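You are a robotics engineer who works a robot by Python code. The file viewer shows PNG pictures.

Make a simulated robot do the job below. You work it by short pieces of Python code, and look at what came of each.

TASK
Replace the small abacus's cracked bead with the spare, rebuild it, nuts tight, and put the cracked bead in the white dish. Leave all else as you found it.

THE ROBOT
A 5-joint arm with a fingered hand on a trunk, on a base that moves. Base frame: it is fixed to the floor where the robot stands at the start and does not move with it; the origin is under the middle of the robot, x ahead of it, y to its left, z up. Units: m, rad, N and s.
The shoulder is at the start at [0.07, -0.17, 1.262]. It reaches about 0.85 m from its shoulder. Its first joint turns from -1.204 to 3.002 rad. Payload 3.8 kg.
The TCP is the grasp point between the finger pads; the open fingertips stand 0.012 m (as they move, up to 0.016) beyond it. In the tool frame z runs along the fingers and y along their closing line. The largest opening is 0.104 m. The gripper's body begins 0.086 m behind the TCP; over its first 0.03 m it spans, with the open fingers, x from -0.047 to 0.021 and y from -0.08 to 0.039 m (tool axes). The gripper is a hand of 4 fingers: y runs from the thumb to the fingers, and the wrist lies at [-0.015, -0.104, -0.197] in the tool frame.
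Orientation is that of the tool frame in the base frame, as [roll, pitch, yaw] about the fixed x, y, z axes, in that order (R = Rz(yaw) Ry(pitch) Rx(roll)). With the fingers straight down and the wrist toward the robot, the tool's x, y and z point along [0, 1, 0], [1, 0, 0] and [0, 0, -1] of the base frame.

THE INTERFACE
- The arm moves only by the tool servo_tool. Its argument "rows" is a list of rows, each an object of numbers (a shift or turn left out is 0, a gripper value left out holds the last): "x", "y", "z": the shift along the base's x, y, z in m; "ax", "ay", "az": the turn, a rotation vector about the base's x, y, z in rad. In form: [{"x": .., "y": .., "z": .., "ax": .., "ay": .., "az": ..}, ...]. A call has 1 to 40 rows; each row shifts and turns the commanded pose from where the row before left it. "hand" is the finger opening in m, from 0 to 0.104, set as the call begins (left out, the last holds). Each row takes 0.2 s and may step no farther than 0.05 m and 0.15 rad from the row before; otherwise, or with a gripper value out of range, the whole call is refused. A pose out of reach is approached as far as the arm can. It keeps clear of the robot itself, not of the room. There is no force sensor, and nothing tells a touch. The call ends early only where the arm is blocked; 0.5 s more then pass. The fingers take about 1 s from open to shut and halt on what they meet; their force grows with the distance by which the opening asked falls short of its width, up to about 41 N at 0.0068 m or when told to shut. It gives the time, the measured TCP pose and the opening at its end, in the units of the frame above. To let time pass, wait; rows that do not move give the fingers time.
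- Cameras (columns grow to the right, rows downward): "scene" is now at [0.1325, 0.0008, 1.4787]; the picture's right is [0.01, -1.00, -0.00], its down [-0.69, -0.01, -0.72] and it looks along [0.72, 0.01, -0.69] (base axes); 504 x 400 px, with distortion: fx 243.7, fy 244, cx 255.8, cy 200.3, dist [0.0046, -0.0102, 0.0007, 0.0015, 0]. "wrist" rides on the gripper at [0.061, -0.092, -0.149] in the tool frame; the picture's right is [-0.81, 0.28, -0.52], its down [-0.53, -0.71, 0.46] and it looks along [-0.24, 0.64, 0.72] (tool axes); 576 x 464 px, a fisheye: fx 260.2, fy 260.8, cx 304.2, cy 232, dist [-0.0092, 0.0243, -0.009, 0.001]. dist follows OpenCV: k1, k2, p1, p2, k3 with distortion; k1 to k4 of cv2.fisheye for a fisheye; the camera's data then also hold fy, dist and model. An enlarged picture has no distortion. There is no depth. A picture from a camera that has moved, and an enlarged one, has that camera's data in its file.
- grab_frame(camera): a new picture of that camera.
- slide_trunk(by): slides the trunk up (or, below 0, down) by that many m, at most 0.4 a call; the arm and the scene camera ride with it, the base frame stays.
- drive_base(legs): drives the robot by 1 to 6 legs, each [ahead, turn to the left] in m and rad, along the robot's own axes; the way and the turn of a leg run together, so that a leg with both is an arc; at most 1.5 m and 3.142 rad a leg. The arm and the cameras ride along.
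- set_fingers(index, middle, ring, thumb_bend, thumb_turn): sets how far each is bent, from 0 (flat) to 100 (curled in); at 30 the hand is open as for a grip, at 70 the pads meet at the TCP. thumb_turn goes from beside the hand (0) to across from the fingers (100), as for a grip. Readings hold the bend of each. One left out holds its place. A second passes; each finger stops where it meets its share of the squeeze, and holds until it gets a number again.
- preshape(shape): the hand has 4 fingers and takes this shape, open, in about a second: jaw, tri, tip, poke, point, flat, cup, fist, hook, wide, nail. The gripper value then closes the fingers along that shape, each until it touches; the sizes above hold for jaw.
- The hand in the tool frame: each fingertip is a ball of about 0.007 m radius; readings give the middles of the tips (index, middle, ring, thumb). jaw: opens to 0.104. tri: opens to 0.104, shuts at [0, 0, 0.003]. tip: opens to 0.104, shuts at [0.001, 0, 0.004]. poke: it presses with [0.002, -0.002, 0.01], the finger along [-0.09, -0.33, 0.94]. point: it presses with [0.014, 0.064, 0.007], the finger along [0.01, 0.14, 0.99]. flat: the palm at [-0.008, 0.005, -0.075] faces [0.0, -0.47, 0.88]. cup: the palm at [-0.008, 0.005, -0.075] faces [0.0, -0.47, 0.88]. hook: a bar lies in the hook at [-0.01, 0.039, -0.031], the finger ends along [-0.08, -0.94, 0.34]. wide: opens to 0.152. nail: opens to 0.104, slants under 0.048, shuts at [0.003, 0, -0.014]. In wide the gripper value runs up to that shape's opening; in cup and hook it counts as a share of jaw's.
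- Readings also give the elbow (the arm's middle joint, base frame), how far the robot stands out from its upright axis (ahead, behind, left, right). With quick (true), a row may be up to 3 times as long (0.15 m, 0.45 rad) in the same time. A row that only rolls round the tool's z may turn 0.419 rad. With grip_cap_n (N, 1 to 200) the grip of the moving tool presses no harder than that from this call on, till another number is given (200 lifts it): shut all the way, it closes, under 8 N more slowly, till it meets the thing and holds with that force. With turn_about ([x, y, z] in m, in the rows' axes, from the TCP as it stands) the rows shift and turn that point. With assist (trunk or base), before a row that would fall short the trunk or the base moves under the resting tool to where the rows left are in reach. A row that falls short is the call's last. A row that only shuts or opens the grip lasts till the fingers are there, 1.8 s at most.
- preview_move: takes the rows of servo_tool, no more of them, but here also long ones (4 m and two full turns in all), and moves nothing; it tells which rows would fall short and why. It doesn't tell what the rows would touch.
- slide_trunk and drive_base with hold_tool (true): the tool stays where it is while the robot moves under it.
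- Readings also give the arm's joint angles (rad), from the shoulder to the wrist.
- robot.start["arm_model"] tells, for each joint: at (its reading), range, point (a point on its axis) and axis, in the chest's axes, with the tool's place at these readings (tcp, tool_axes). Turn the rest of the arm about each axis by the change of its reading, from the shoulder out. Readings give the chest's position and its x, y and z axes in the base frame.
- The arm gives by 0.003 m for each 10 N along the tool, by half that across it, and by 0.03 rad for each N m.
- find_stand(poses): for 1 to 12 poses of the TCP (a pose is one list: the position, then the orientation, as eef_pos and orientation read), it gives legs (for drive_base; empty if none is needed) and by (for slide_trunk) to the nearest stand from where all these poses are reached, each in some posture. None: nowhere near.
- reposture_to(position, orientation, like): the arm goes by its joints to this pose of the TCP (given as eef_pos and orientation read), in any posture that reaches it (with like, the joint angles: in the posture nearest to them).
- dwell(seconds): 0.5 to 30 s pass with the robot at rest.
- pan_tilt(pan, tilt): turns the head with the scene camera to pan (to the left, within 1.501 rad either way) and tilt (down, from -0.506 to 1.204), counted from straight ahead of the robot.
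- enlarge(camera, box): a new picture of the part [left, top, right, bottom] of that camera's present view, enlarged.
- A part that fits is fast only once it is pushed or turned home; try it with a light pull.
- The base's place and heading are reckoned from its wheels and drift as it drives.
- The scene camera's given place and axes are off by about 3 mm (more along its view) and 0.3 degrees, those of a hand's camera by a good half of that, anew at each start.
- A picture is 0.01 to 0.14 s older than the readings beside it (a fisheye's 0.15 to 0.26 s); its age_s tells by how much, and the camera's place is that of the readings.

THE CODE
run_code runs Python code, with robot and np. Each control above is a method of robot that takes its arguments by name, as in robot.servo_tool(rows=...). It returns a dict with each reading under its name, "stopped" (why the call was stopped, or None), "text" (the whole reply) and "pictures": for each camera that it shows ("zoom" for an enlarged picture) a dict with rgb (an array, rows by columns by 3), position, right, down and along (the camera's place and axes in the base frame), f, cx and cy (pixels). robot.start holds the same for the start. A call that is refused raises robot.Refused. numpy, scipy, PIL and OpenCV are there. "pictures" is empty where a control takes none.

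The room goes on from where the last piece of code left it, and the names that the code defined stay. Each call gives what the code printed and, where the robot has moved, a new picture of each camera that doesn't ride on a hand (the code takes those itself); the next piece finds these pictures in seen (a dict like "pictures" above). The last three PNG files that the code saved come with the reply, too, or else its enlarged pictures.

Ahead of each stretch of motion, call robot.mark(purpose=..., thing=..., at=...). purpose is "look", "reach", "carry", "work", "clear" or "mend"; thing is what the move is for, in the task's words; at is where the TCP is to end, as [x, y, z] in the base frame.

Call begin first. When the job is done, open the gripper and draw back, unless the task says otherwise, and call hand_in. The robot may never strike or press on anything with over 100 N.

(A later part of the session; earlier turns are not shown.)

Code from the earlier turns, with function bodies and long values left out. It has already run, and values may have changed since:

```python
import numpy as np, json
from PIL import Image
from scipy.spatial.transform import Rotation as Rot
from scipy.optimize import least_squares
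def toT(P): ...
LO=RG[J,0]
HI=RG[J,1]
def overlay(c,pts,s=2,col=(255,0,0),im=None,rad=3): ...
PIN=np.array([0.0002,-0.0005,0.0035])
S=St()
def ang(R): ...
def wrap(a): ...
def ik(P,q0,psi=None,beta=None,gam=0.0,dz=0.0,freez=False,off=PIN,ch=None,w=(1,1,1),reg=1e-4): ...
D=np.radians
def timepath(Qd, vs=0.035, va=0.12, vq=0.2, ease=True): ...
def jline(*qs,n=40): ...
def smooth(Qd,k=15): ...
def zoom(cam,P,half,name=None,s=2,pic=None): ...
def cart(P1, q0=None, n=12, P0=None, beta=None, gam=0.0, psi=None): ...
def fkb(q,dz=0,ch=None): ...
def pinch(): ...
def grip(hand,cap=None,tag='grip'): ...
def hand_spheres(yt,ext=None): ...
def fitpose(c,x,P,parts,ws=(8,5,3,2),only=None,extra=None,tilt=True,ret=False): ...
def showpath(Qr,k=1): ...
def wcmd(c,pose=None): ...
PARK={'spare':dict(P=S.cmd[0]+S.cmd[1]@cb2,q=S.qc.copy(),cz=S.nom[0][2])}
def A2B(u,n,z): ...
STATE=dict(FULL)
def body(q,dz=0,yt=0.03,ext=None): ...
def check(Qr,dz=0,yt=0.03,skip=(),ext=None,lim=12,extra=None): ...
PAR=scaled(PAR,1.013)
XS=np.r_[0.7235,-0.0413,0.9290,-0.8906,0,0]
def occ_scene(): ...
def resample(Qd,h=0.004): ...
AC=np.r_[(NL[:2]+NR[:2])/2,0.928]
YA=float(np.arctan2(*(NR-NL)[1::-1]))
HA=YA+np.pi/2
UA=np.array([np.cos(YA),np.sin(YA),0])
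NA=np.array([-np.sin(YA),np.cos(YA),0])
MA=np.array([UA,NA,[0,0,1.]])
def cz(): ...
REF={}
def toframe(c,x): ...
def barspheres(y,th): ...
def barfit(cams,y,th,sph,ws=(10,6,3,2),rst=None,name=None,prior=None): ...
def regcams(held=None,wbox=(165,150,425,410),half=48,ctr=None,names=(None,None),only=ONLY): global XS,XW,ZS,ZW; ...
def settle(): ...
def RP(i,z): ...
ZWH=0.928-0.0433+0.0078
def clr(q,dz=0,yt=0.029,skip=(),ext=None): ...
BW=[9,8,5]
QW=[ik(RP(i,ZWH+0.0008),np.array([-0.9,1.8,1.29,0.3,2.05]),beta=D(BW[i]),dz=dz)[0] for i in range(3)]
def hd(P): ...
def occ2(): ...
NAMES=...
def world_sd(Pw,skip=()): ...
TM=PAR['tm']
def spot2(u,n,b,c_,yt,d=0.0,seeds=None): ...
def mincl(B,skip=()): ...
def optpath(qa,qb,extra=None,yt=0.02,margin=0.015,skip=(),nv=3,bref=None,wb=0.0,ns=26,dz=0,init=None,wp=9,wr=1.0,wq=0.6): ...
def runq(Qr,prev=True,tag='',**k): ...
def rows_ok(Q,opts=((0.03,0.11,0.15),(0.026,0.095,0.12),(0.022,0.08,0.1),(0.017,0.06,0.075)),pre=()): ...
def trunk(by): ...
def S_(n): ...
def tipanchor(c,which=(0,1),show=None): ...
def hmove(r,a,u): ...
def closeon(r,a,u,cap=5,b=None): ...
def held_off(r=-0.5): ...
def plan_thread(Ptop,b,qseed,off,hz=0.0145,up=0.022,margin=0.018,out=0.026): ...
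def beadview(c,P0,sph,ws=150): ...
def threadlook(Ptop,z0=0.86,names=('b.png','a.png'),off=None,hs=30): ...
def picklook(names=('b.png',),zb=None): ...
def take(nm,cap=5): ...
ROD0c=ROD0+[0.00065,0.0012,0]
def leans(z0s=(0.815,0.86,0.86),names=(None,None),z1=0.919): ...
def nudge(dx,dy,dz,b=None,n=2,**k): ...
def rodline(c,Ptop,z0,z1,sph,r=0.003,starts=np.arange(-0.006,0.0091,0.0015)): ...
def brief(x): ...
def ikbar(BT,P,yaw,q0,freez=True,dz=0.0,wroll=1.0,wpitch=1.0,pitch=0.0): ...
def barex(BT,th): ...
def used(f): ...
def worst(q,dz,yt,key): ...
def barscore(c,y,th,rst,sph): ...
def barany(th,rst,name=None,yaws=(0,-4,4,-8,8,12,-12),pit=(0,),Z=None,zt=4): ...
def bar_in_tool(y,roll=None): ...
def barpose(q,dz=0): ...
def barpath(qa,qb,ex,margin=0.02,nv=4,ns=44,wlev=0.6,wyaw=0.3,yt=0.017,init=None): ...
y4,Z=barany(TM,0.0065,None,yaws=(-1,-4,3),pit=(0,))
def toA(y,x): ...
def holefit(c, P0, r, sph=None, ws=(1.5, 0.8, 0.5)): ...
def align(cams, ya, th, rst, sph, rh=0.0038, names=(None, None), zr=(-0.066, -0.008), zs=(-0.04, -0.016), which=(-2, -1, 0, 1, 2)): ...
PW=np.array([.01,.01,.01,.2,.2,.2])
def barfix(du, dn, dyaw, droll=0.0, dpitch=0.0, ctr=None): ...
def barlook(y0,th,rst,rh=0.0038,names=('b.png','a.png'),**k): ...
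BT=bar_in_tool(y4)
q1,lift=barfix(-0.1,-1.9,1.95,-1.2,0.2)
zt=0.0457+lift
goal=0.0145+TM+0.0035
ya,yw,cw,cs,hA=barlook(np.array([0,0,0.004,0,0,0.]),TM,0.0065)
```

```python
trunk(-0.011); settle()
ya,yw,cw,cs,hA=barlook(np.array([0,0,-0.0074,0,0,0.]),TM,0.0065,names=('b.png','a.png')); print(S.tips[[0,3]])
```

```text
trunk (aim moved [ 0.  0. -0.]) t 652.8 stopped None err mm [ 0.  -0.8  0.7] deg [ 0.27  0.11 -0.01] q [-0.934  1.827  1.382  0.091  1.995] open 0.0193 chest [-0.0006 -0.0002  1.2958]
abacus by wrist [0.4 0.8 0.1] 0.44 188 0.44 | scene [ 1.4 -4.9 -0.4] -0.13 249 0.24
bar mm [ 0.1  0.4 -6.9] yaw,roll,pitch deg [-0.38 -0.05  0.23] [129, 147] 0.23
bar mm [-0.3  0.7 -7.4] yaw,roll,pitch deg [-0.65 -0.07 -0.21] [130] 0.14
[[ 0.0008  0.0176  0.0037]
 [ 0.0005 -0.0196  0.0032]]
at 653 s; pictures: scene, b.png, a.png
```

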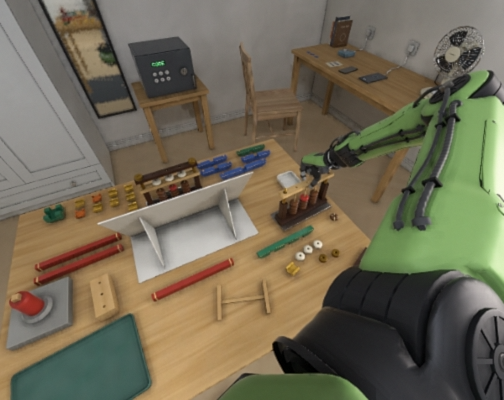

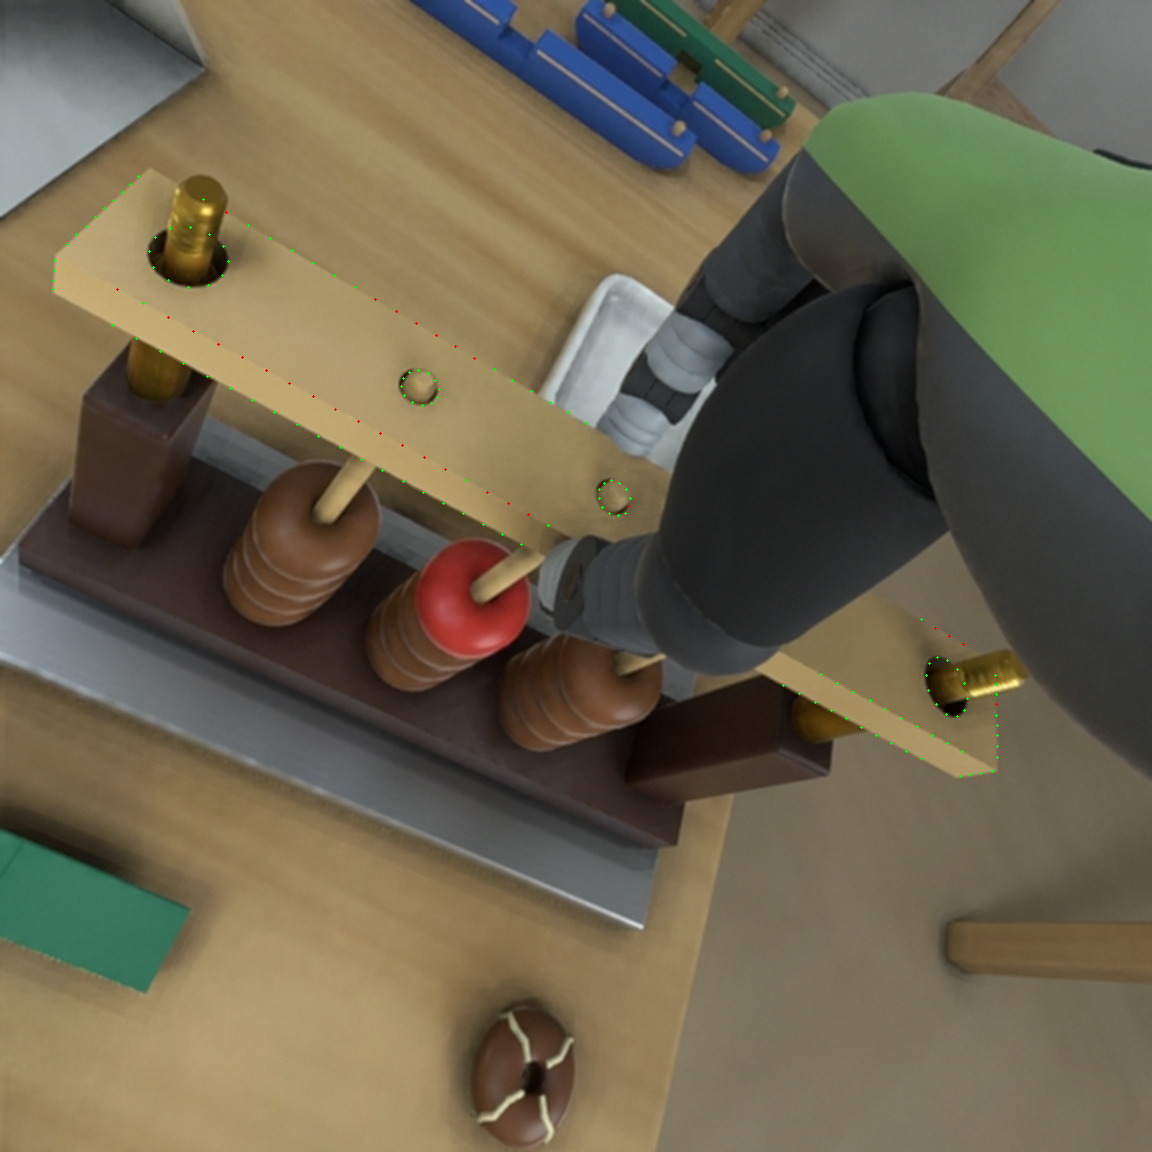

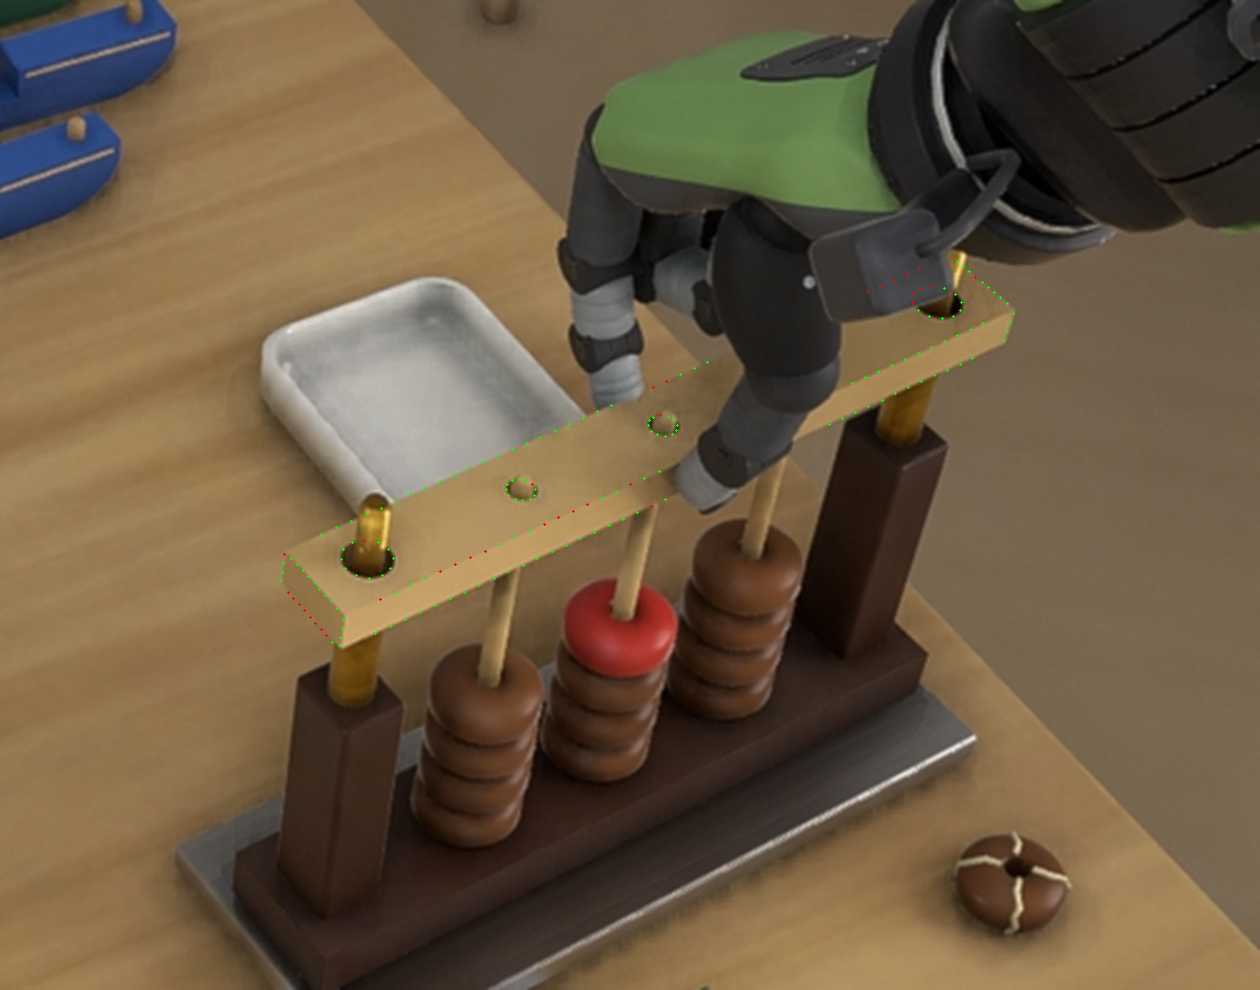

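```python
print(clr(S.qc,-0.036,0.018))
trunk(-0.0362); settle()
ya,yw,cw,cs,hA=barlook(np.array([0,0,-0.0433,0,0,0.]),TM,None,names=('b.png','a.png')); print(S.tips[[0,3]],PAR['zm1'])
```

```text
{'rod1': -0.1, 'rod2': 5.5, 'stack1': 23.4}
trunk (aim moved [ 0.   0.  -0.1]) t 654.4 stopped None err mm [ 0.3 -0.1  0.1] deg [ 0.27  0.11 -0.01] q [-0.934  1.827  1.381  0.091  1.997] open 0.0193 chest [ 0.0007 -0.0006  1.2586]
abacus by wrist [ 0.3  1.4 -9.1] 0.14 144 0.28 | scene [ 1.5 -4.7 -0.7] -0.13 193 0.22
bar mm [ -2.1  -2.5 -40.1] yaw,roll,pitch deg [-0.14  4.76  0.13] [64, 121] 0.29
bar mm [ -2.1  -2.1 -41.4] yaw,roll,pitch deg [0.05 5.02 0.52] [66] 0.21
[[ 0.0003  0.0159  0.0041]
 [ 0.0019 -0.0188  0.0027]] -0.04384548461146285
at 655 s; pictures: scene, b.png, a.png
```

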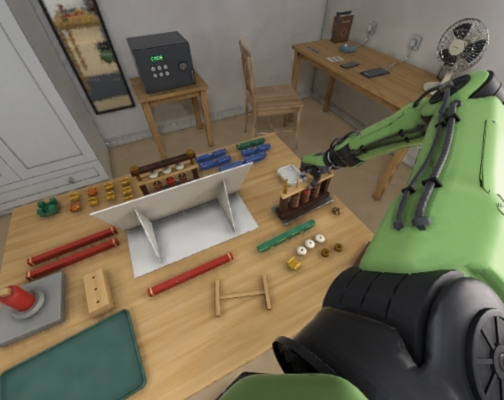

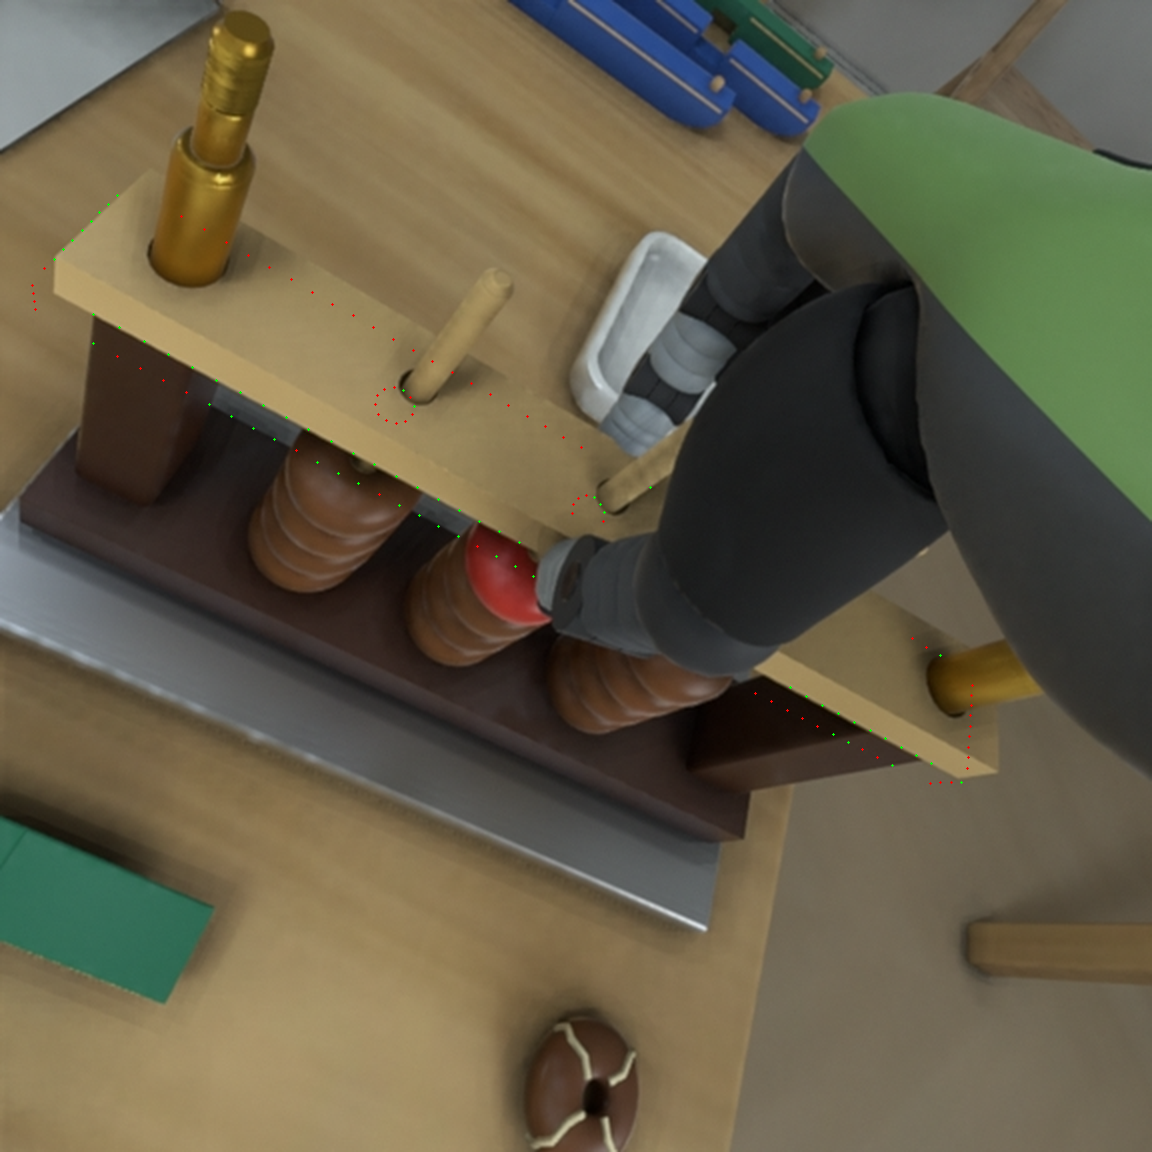

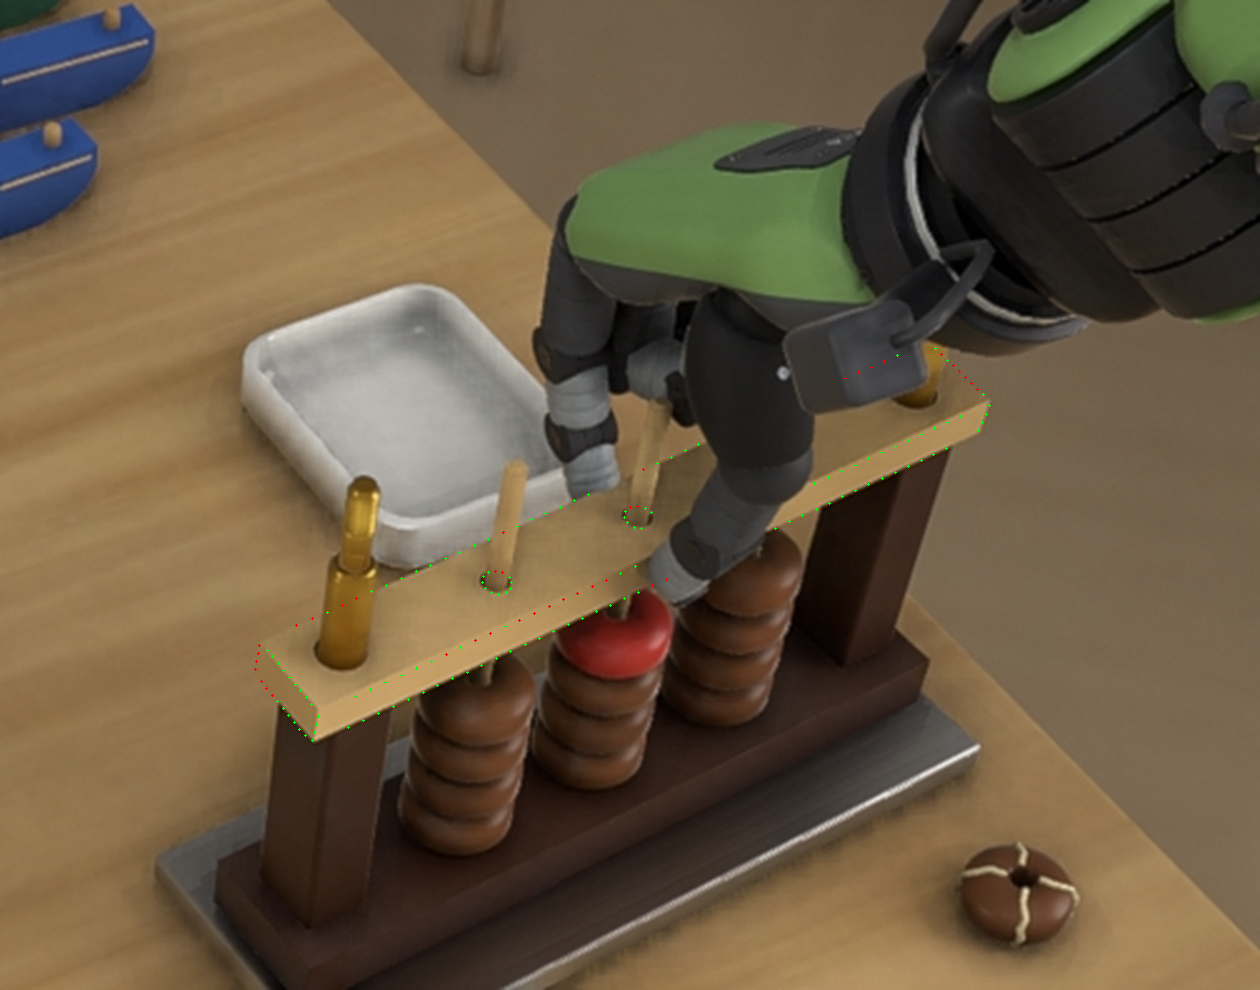

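```python
XW=np.r_[AC+0.0004*UA+0.0009*NA,YA+D(0.3),0,0]
robot.mark(purpose='clear',thing=NAMES['mid'],at=(pinch()+[0,0,0.06]).tolist())
grip(0.039); STATE['mid']=1; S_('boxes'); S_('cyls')
print(cz(),QW,BW,ZWH)
for c_ in (cz(),1.24):
  print('cz',c_)
  for i,nm in enumerate(('w0','w1','w2')):
    u,n,_=toT(PARK[nm]['pin']); Pk=PARK.pop(nm)
    for b in (5,8,11):
        s=[(p,mincl(B)) for p,q,B in spot2(u,n,D(b),c_,0.0265)]
        qh,_,e1=ik(RP(i,0.94),np.array([-0.9,1.85,1.25,0.5,1.9]),beta=D(b),dz=c_-cz()); Qs=[qh]
        for z in np.linspace(0.94,0.893,12)[1:]: q,_,e=ik(RP(i,z),Qs[-1],beta=D(b),dz=c_-cz()); Qs.append(q); e1=max(e1,e)
        cl=min([mincl(body(q,c_-cz(),0.0265),('mid',)) for q in Qs])
        print(' ',nm,b,s,'| rod: psi',[int(np.degrees(wrap(ang(fkb(q)[1])[0]-HA))) for q in (Qs[0],Qs[-1])],'err',round(e1,4),'clear',cl,'lim',np.minimum(np.array(Qs)-LO,HI-np.array(Qs)).min().round(2))
    PARK[nm]=Pk
```

```text
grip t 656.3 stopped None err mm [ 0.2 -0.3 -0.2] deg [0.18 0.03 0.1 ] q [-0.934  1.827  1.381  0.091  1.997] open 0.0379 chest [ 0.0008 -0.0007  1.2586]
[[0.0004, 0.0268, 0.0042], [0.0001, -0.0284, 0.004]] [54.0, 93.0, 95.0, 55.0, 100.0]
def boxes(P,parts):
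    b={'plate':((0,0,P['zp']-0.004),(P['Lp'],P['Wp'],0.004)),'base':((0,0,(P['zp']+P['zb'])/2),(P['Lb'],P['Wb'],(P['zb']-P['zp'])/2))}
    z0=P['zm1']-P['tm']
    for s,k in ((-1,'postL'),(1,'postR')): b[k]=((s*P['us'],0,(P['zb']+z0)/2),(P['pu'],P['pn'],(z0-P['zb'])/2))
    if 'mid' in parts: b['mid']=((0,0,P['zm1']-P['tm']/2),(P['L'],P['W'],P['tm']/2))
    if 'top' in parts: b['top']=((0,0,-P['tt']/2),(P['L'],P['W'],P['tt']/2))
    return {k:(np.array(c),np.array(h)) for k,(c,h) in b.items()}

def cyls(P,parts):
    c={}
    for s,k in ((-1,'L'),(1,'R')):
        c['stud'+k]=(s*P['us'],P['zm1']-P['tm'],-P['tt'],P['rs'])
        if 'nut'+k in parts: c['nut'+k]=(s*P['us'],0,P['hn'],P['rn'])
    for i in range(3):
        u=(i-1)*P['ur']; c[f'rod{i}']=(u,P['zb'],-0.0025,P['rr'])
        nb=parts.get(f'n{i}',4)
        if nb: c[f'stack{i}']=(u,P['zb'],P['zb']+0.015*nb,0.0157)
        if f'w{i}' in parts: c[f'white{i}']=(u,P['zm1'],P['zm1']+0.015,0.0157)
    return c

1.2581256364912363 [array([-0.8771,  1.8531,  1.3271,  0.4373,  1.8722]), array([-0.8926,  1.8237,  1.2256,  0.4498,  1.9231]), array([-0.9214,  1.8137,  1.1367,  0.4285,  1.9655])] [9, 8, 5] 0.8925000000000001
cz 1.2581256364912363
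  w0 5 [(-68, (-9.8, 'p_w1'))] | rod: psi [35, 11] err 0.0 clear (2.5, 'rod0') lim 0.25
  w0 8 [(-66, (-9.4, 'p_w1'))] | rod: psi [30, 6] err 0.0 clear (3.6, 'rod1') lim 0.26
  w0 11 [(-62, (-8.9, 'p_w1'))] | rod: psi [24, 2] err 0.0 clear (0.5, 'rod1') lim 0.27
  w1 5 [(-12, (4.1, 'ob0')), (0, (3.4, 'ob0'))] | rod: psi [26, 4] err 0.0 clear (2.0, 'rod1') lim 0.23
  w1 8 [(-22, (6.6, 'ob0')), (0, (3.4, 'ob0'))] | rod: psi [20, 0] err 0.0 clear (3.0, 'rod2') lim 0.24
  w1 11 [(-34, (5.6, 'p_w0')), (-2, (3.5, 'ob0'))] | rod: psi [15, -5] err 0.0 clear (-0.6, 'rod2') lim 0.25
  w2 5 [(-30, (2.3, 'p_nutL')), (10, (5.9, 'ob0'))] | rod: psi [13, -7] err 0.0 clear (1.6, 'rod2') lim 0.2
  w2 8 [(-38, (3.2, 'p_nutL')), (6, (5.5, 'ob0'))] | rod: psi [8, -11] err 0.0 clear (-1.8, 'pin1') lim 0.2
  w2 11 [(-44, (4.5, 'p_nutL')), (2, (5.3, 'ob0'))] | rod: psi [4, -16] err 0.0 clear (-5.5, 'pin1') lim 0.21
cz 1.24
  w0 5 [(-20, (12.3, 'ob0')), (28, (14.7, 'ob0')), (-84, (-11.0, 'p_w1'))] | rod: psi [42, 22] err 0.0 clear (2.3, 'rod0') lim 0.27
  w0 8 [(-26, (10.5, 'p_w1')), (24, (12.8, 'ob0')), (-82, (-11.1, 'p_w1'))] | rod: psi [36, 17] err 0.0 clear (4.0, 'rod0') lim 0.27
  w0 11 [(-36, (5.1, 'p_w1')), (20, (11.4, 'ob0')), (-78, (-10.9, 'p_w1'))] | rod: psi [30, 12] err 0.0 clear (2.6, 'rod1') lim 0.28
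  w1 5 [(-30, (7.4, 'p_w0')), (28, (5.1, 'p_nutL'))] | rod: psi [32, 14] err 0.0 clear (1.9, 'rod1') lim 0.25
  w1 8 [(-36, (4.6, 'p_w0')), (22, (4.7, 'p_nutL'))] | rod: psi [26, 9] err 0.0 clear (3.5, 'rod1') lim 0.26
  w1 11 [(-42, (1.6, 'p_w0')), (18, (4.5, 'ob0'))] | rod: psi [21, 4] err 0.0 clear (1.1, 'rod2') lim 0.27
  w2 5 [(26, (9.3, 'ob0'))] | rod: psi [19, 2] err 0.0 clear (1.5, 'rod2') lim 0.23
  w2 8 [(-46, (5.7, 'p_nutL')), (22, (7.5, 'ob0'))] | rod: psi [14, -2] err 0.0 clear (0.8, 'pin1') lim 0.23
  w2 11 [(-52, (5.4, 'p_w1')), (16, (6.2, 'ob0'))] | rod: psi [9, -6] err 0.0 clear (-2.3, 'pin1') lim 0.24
at 656 s; pictures: scene
```

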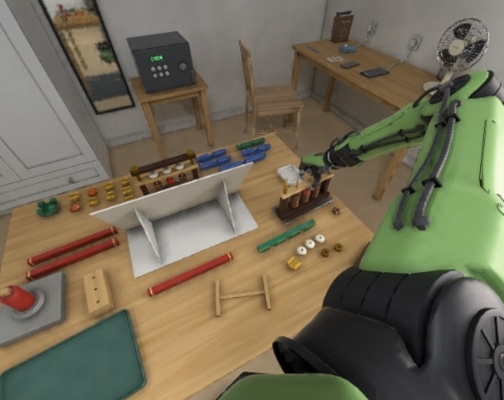

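```python
dzw=1.24-cz(); print(dzw)
for b1_ in (1.3,5,8):
    Qa=cart(pinch()+[0,0,0.062],beta=D(b1_),n=24); print(b1_,[mincl(body(q,0,0.0265),('mid',)) for q in Qa[::3]],[round(float((world_sd(body(q,0,0.0265)[:,:3])['mid']-body(q,0,0.0265)[:,3]).min()*1000),1) for q in Qa[:9:2]],np.degrees(wrap(ang(fkb(Qa[-1])[1])[0]-HA)))
print(brief(PARK['w2']),brief(PARK['w1']),brief(PARK['w0']))
for nm in ('w2','w1','w0'):
    p_,R_=fkb(PARK[nm]['q'],dzw); print(nm,p_+R_@PIN,np.degrees(ang(R_)),clr(PARK[nm]['q'],dzw,0.0265))
```

```text
-0.01812563649123633
1.3 [(-0.1, 'rod1'), (0.3, 'rod1'), (3.9, 'rod1'), (10.3, 'rod1'), (13.9, 'rod1'), (13.9, 'rod1'), (14.1, 'rod1'), (16.3, 'rod1'), (20.6, 'rod1')] [3.9, 4.0, 5.8, 9.0, 13.0] 32.23578940635341
5 [(-0.1, 'rod1'), (0.5, 'rod1'), (4.2, 'rod1'), (10.4, 'rod1'), (13.8, 'rod1'), (13.8, 'rod1'), (14.0, 'rod1'), (16.2, 'rod1'), (20.4, 'rod1')] [3.9, 4.1, 5.9, 9.1, 13.1] 25.37278889173487
8 [(-0.1, 'rod1'), (0.7, 'rod1'), (4.4, 'rod1'), (10.6, 'rod1'), (13.8, 'rod1'), (13.7, 'rod1'), (13.8, 'rod1'), (16.0, 'rod1'), (20.3, 'rod1')] [3.9, 4.1, 5.9, 9.2, 13.2] 19.990768914900663
{'P': [0.583, -0.099, 0.7687], 'q': [-0.983, 1.4975, 1.4531, 0.3704, 1.2949], 'cz': 1.24, 'pin': [0.5831, -0.0996, 0.7692]} {'P': [0.5577, -0.0658, 0.7693], 'q': [-0.9754, 1.4987, 1.5888, 0.2375, 1.3829], 'cz': 1.24, 'pin': [0.5576, -0.0649, 0.7692]} {'P': [0.5266, -0.0397, 0.7703], 'q': [-0.976, 1.4878, 1.7215, 0.1081, 1.3974], 'cz': 1.24, 'pin': [0.5275, -0.0391, 0.7688]}
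w2 [ 0.5831 -0.0996  0.7692] [67.0436  5.      0.    ] {'table': 0.7, 'p_w2': 3.8, 'ob0': 9.4}
w1 [ 0.5576 -0.0649  0.7692] [63.1909  8.     -0.    ] {'table': 0.7, 'p_w1': 2.6, 'p_nutL': 4.9}
w0 [ 0.5275 -0.0391  0.7688] [62.1283  9.      0.    ] {'table': 0.3, 'p_w0': 2.3, 'ob0': 12.3}
at 656 s; pictures: none, as the robot has not moved
```

```python
Qa=cart(pinch()+[0,0,0.064],beta=D(6),n=24)
qg=PARK['w2']['q']; p_,R_=fkb(qg); Pp=p_+R_@PIN
Qb=cart(Pp+[0,0,0.015],q0=qg,beta=D(9))[::-1]
Qm=optpath(Qa[-1],Qb[0],None,0.0265,margin=0.02)
Q=smooth(resample(np.r_[Qa,Qm,Qb]),6); Qr=rows_ok(Q,opts=((0.022,0.1,0.14),(0.02,0.08,0.1))); showpath(Qr,2); check(Q[::2],yt=0.0265,lim=15)
robot.mark(purpose='reach',thing=NAMES['w2'],at=PARK['w2']['pin'].tolist())
runq(Qr,tag='over w2'); settle()
def seebead(P0,name='b.png'):
    c=wcmd(zoom('wrist',P0,65)); ho=occ2(); ho[:,3]-=0.001
    n_,Pb,s,pts=beadview(c,P0,ho,ws=30); v=Pb-c['position']; Pb=Pb+v*(P0[2]-Pb[2])/v[2]
    if name: Image.fromarray(overlay(c,pts,2,(0,255,0),rad=2)).save(name)
    print('bead pts',n_,'size',round(s,3),'from pinch (right,along,up)',hd(Pb)); return Pb
P=seebead(PARK['w2']['pin']-[0,0,0.0007])
Zs=zoom('scene',A2B(0,0,-0.05),46,'a.png',2)
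xs=fitpose(Zs,XS[:4],PAR,STATE,(8,5,3,2),only=('studL','studR','postL','postR','plate','rod0','rod1','rod2'),extra=occ_scene(),tilt=False)
ym=barfit([toframe(Zs,xs)],np.array([0,0,PAR['zm1'],0,0,0]),TM,np.zeros((1,4))+[1,1,1,0],ws=(5,3,2),prior=np.array([.0003,.0003,.01,.003,.01,.2]))
```

```text
rows 17
[0.004 0.004 0.886] [ 2.  2. -1.] [-0.92  1.83  1.36  0.15  1.95]
[0.004 0.004 0.908] [14.  3. -1.] [-0.89  1.83  1.25  0.41  1.82]
[0.004 0.005 0.943] [24.  6. -0.] [-0.88  1.87  1.12  0.68  1.75]
[-0.007 -0.033  0.939] [30. 13. -3.] [-0.85  1.78  1.09  0.88  1.65]
[-0.01  -0.063  0.908] [31. 14. -4.] [-0.88  1.71  1.13  0.87  1.57]
[-0.017 -0.089  0.873] [32. 13. -3.] [-0.92  1.66  1.2   0.79  1.5 ]
[-0.028 -0.115  0.84 ] [32. 12. -2.] [-0.96  1.62  1.28  0.68  1.42]
[-0.038 -0.143  0.808] [32.  9. -0.] [-0.99  1.56  1.37  0.55  1.34]
[-0.04  -0.148  0.787] [28.  5.  0.] [-0.98  1.5   1.45  0.37  1.29]
[-0.04  -0.148  0.787] [28.  5.  0.] [-0.98  1.5   1.45  0.37  1.29]
clearance {'mid': (3.9, 4), 'rod1': (-0.1, 0), 'rod2': (5.5, 0), 'ob0': (14.2, 143), 'p_w2': (8.5, 143)} of 144
over w2 t 660.1 stopped None err mm [-0.7 -0.7  0.3] deg [-0.01  0.05  0.18] q [-0.984  1.492  1.452  0.374  1.288] open 0.038 chest [ 0.0004 -0.0001  1.2591]
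bead pts 51 size 0.004 from pinch (right,along,up) [  0.5   3.5 -18.8]
bar mm [ -0.    0.  -43.5] yaw,roll,pitch deg [-0.31  0.09  0.21] [148] 0.19
at 661 s; pictures: scene, b.png, a.png
```

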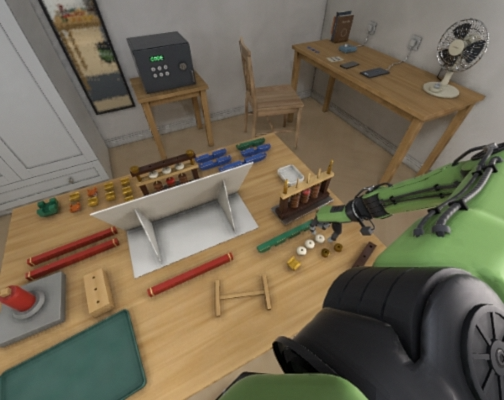

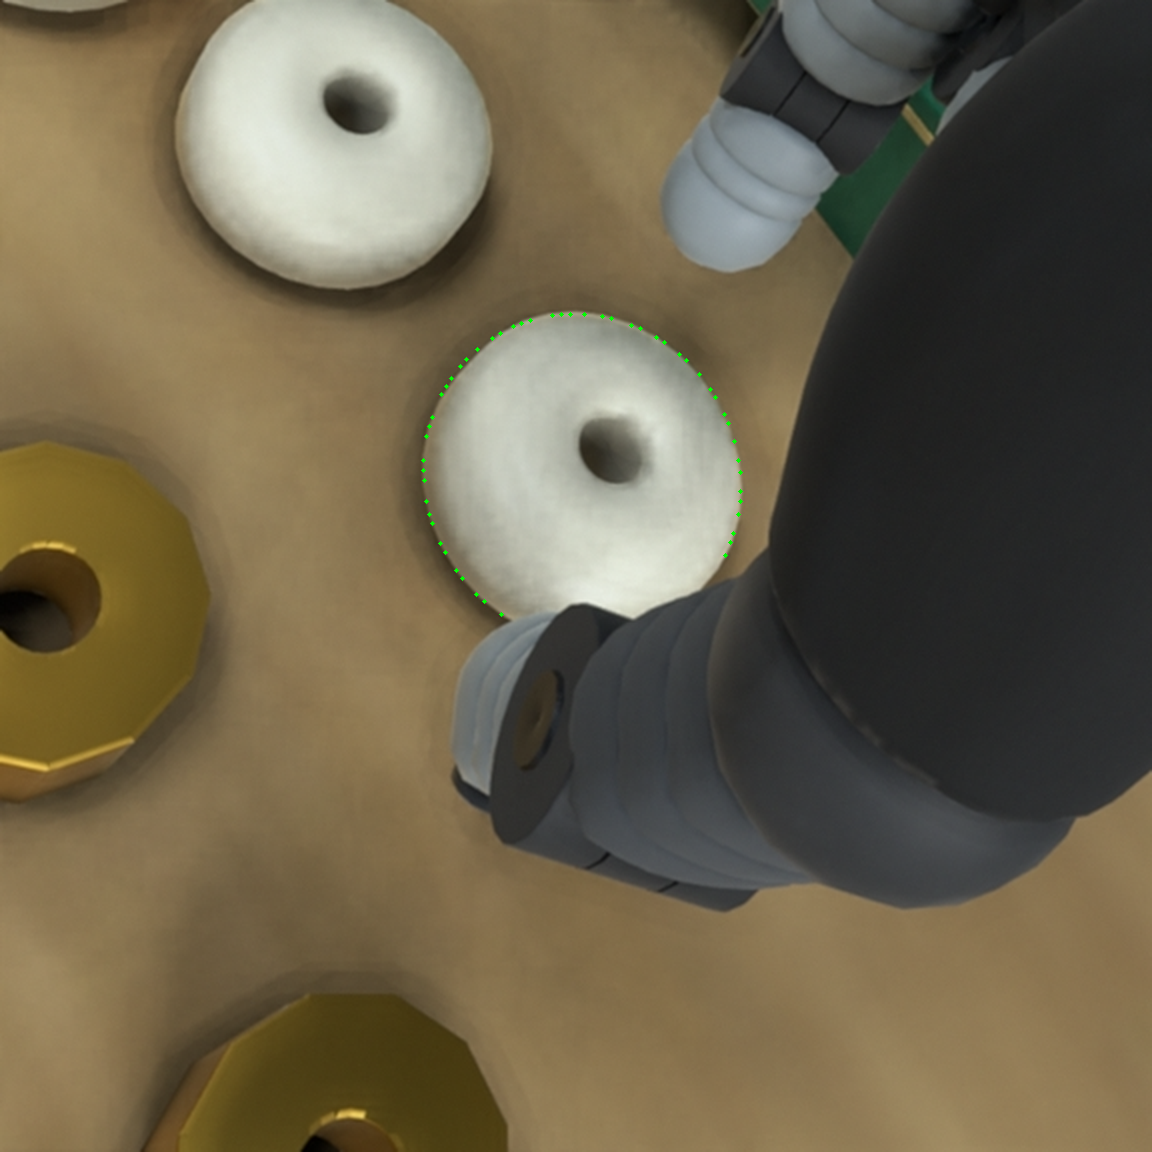

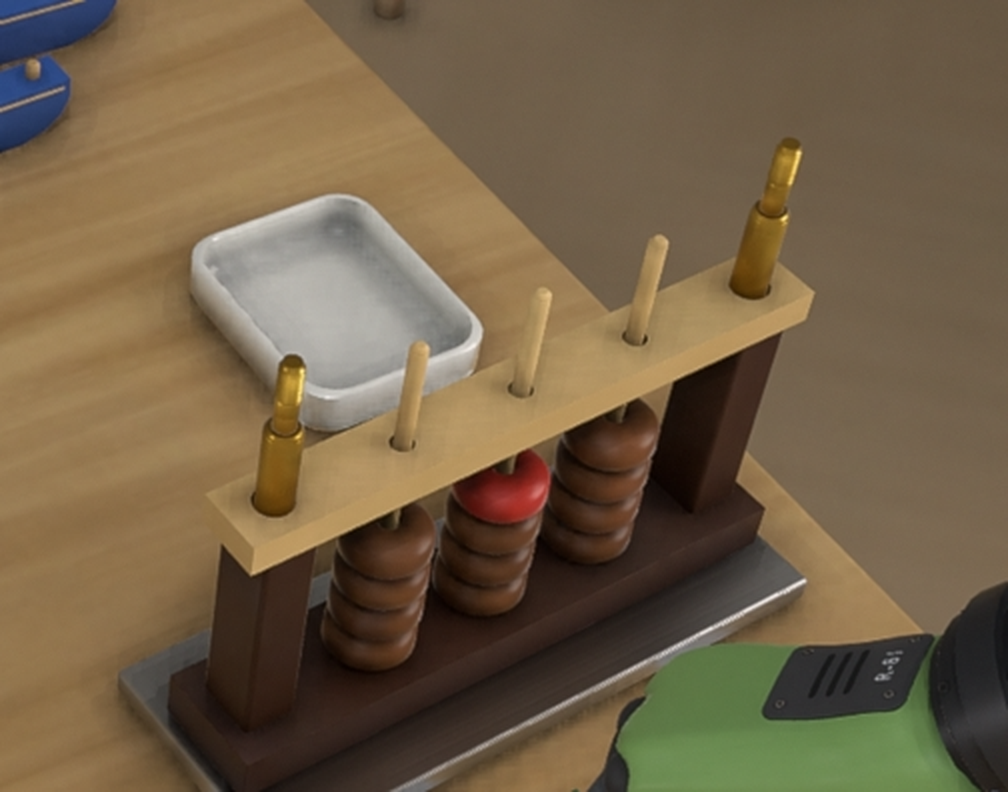

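```python
Q=cart(hmove(0.3,2.6,0),beta=D(5),n=1); runq([Q[-1]],tag='centre')
trunk(0.7693-pinch()[2]); settle(); CZW=cz()
P=picklook(); o=hd(P); print(cz(),pinch())
if abs(o[0])<1.8 and abs(o[1])<3:
    off=take('w2')
    RT2=RP(2,0.9263)+(ROD0c-RP(0,0.9263))
    Qr,Pp,qg=plan_thread(RT2,D(5),QW[2],off,hz=0.0135)
```

```text
centre t 661.2 stopped None err mm [ 0.1 -0.4 -0.9] deg [ 0.1   0.   -0.08] q [-0.977  1.491  1.463  0.349  1.309] open 0.038 chest [ 0.0003 -0.0002  1.2591]
trunk (aim moved [-0.1 -0.2 -0. ]) t 662.1 stopped None err mm [ 1.1  0.1 -1.1] deg [ 0.03  0.16 -0.01] q [-0.979  1.491  1.461  0.351  1.311] open 0.0385 chest [0.0001 0.0001 1.2404]
bead pts 48 size 0.007 from pinch (right,along,up) [-0.2  0.6 -0.8]
1.2400999999999889 [ 0.5843 -0.0975  0.7693]
grip t 663.9 stopped None err mm [ 0.9 -0.  -1.3] deg [ 0.03  0.16 -0.01] q [-0.979  1.491  1.463  0.349  1.309] open 0.0248 chest [0.0003 0.     1.2404]
[[-0.0004, 0.0186, 0.0042], [0.0008, -0.0221, 0.0019]] [60.0, 96.0, 98.0, 60.0, 100.0]
bead pts 34 size 0.011 from pinch (right,along,up) [-0.2 -1.  -0.5]
off [ 0.4 -1.5  4. ] tips [ 0.0186 -0.0221]
rows 12
[-0.041 -0.146  0.775] [30.  6.  0.] [-0.99  1.52  1.43  0.42  1.3 ]
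[-0.021 -0.112  0.823] [37.  7. -4.] [-0.94  1.6   1.27  0.7   1.3 ]
[ 0.017 -0.062  0.887] [34.  7. -9.] [-0.81  1.62  1.08  0.87  1.4 ]
[ 0.045 -0.014  0.949] [26.  7. -4.] [-0.82  1.79  0.95  0.9   1.65]
[0.047 0.004 0.94 ] [19.  5. -0.] [-0.89  1.86  0.99  0.75  1.79]
clearance {'rod2': (8.8, 124), 'ob0': (11.5, 0), 'table': (0.8, 0), 'p_w1': (9.9, 0)} of 125
at 664 s; pictures: scene, b.png
```

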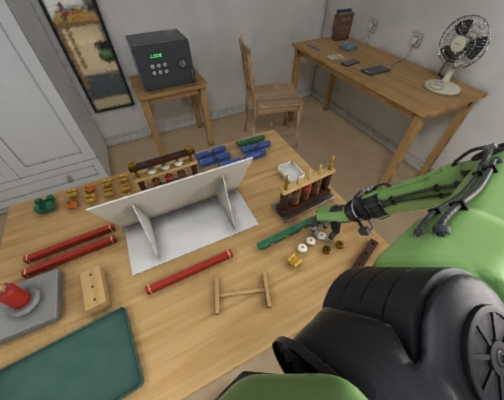

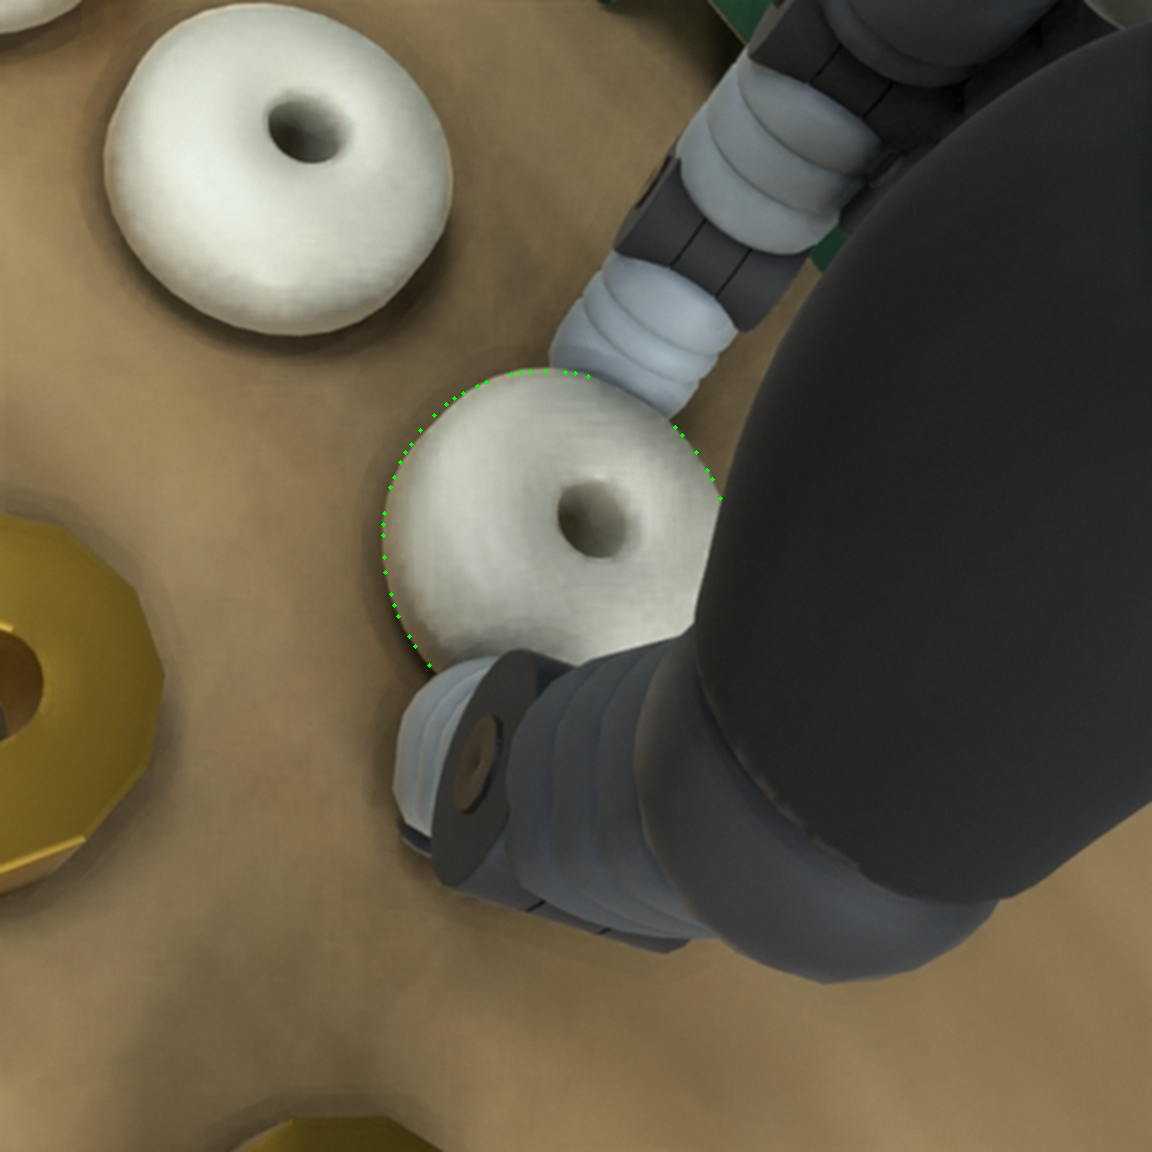

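```python
robot.mark(purpose='carry',thing=NAMES['w2'],at=np.r_[Pp[:2],0.893].tolist())
runq(Qr,tag='over rod'); settle()
def threadlook2(Ptop,off,names=('b.png','a.png')):
    # rods above the beam are short: the part below the beam is used too
    P0=S.cmd[0]+S.cmd[1]@off; ctr=np.r_[Ptop[:2],P0[2]-0.025]
    cams=[wcmd(zoom('wrist',ctr,60)),zoom('scene',ctr,22)]; A=[];b=[]
    ho=occ2(); ho[:,3]-=0.001
    for c,nm in zip(cams,names):
        sc_,Pb,s,pts=beadview(c,P0,ho); sph=np.r_[occ2(),[[*P0,0.015]]]; sph[:,:3]+=Pb-P0
        lat,(n_,x,rp)=rodline(c,Ptop,0.887,0.921,sph); zm=rp[:,2].mean(); ax=x[0]+x[1]*(zm-Ptop[2])
        d=(Pb-np.r_[Ptop[:2],Pb[2]])@lat-ax; A.append(lat[:2]); b.append(d)
        print(f'bead {sc_} pts size {s:+.3f} shift {((Pb-P0)*1000).round(1)}; rod {n_} pts off {ax*1000:.1f} at z {zm:.3f} lean {np.degrees(x[1]):.2f} r {x[2]*1000:.2f}; bead-rod {d*1000:.2f} along {lat[:2].round(2)}')
        if nm: im=overlay(c,pts,2,(0,255,0),rad=2); im=overlay(c,rp,2,(255,0,255),im=im,rad=1); Image.fromarray(im).save(nm)
    d=np.linalg.solve(np.array(A),np.array(b)); print('bead from rod, base mm',(d*1000).round(2)); return np.r_[d,0]
d=threadlook2(RT2,off)
```

```text
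over rod t 667.4 stopped None err mm [ 0.3  1.3 -0.6] deg [0.29 0.41 0.21] q [-0.888  1.855  0.984  0.759  1.792] open 0.0254 chest [-0.0001  0.0003  1.2393]
bead 35 pts size +0.000 shift [-0.  -0.1 -0. ]; rod 35 pts off 2.4 at z 0.892 lean -0.05 r 2.97; bead-rod -2.30 along [ 0.51 -0.86]
bead 51 pts size -0.001 shift [-2.4 -3.6 -2.2]; rod 99 pts off 5.7 at z 0.902 lean 0.07 r 3.01; bead-rod -1.70 along [-0.18 -0.98]
bead from rod, base mm [-1.21  1.96]
at 668 s; pictures: scene, b.png, a.png
```

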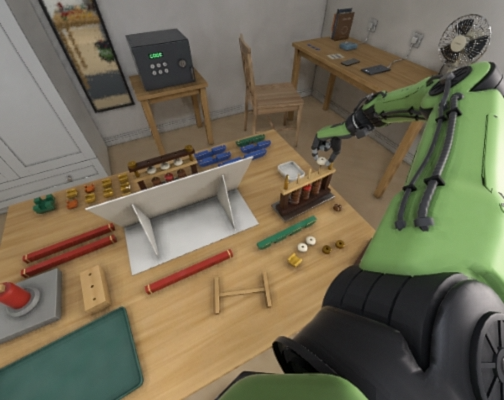

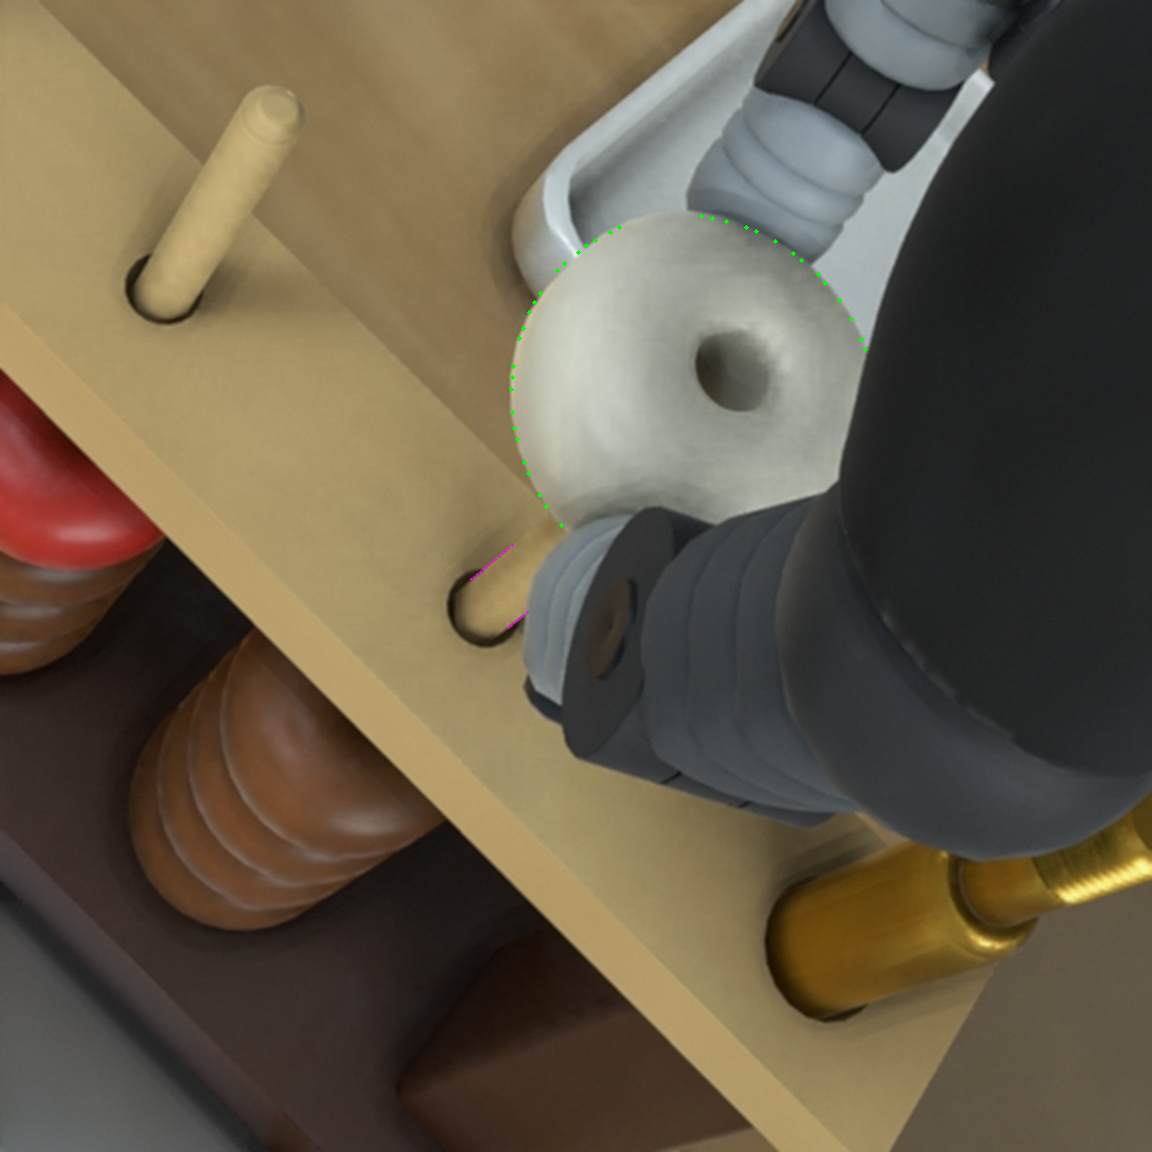

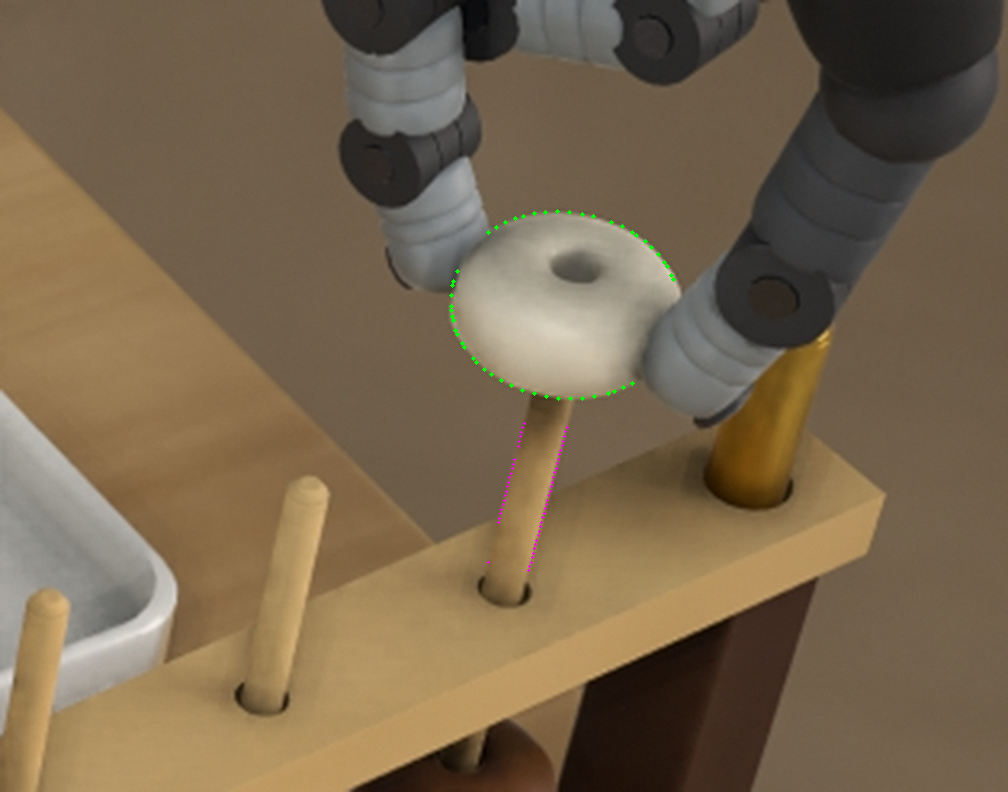

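```python
def down_rod(Pb,zs,b,q0=None):
    # bead centre along the vertical through Pb
    q=S.qc.copy() if q0 is None else q0; out=[]
    for z in zs:
        q,_,e=ik(np.r_[Pb[:2],z],q,beta=b,off=off); assert e<1e-3; out.append(q)
    return out
Pb=S.cmd[0]+S.cmd[1]@off-d
runq(down_rod(Pb,[0.9385,0.936,0.931,0.925,0.919,0.916],D(5)),tag='thread'); settle()
Zs=zoom('scene',pinch()-[0,0,0.012],20,'a.png',2); Zw=zoom('wrist',pinch()-[0,0,0.012],70,'b.png',1.5)
Qd=down_rod(Pb,[0.911,0.904,0.897,0.8925],D(5)); print([mincl(body(q,0,0.0265),('mid',)) for q in Qd])
```

```text
thread t 669.3 stopped None err mm [-0.1  0.5 -0.9] deg [ 0.04  0.54 -0.07] q [-0.908  1.833  1.061  0.588  1.887] open 0.0254 chest [-0.0001 -0.0012  1.2414]
[(7.3, 'pin1'), (3.4, 'pin1'), (2.5, 'pin1'), (2.3, 'pin1')]
at 670 s; pictures: scene, a.png, b.png
```

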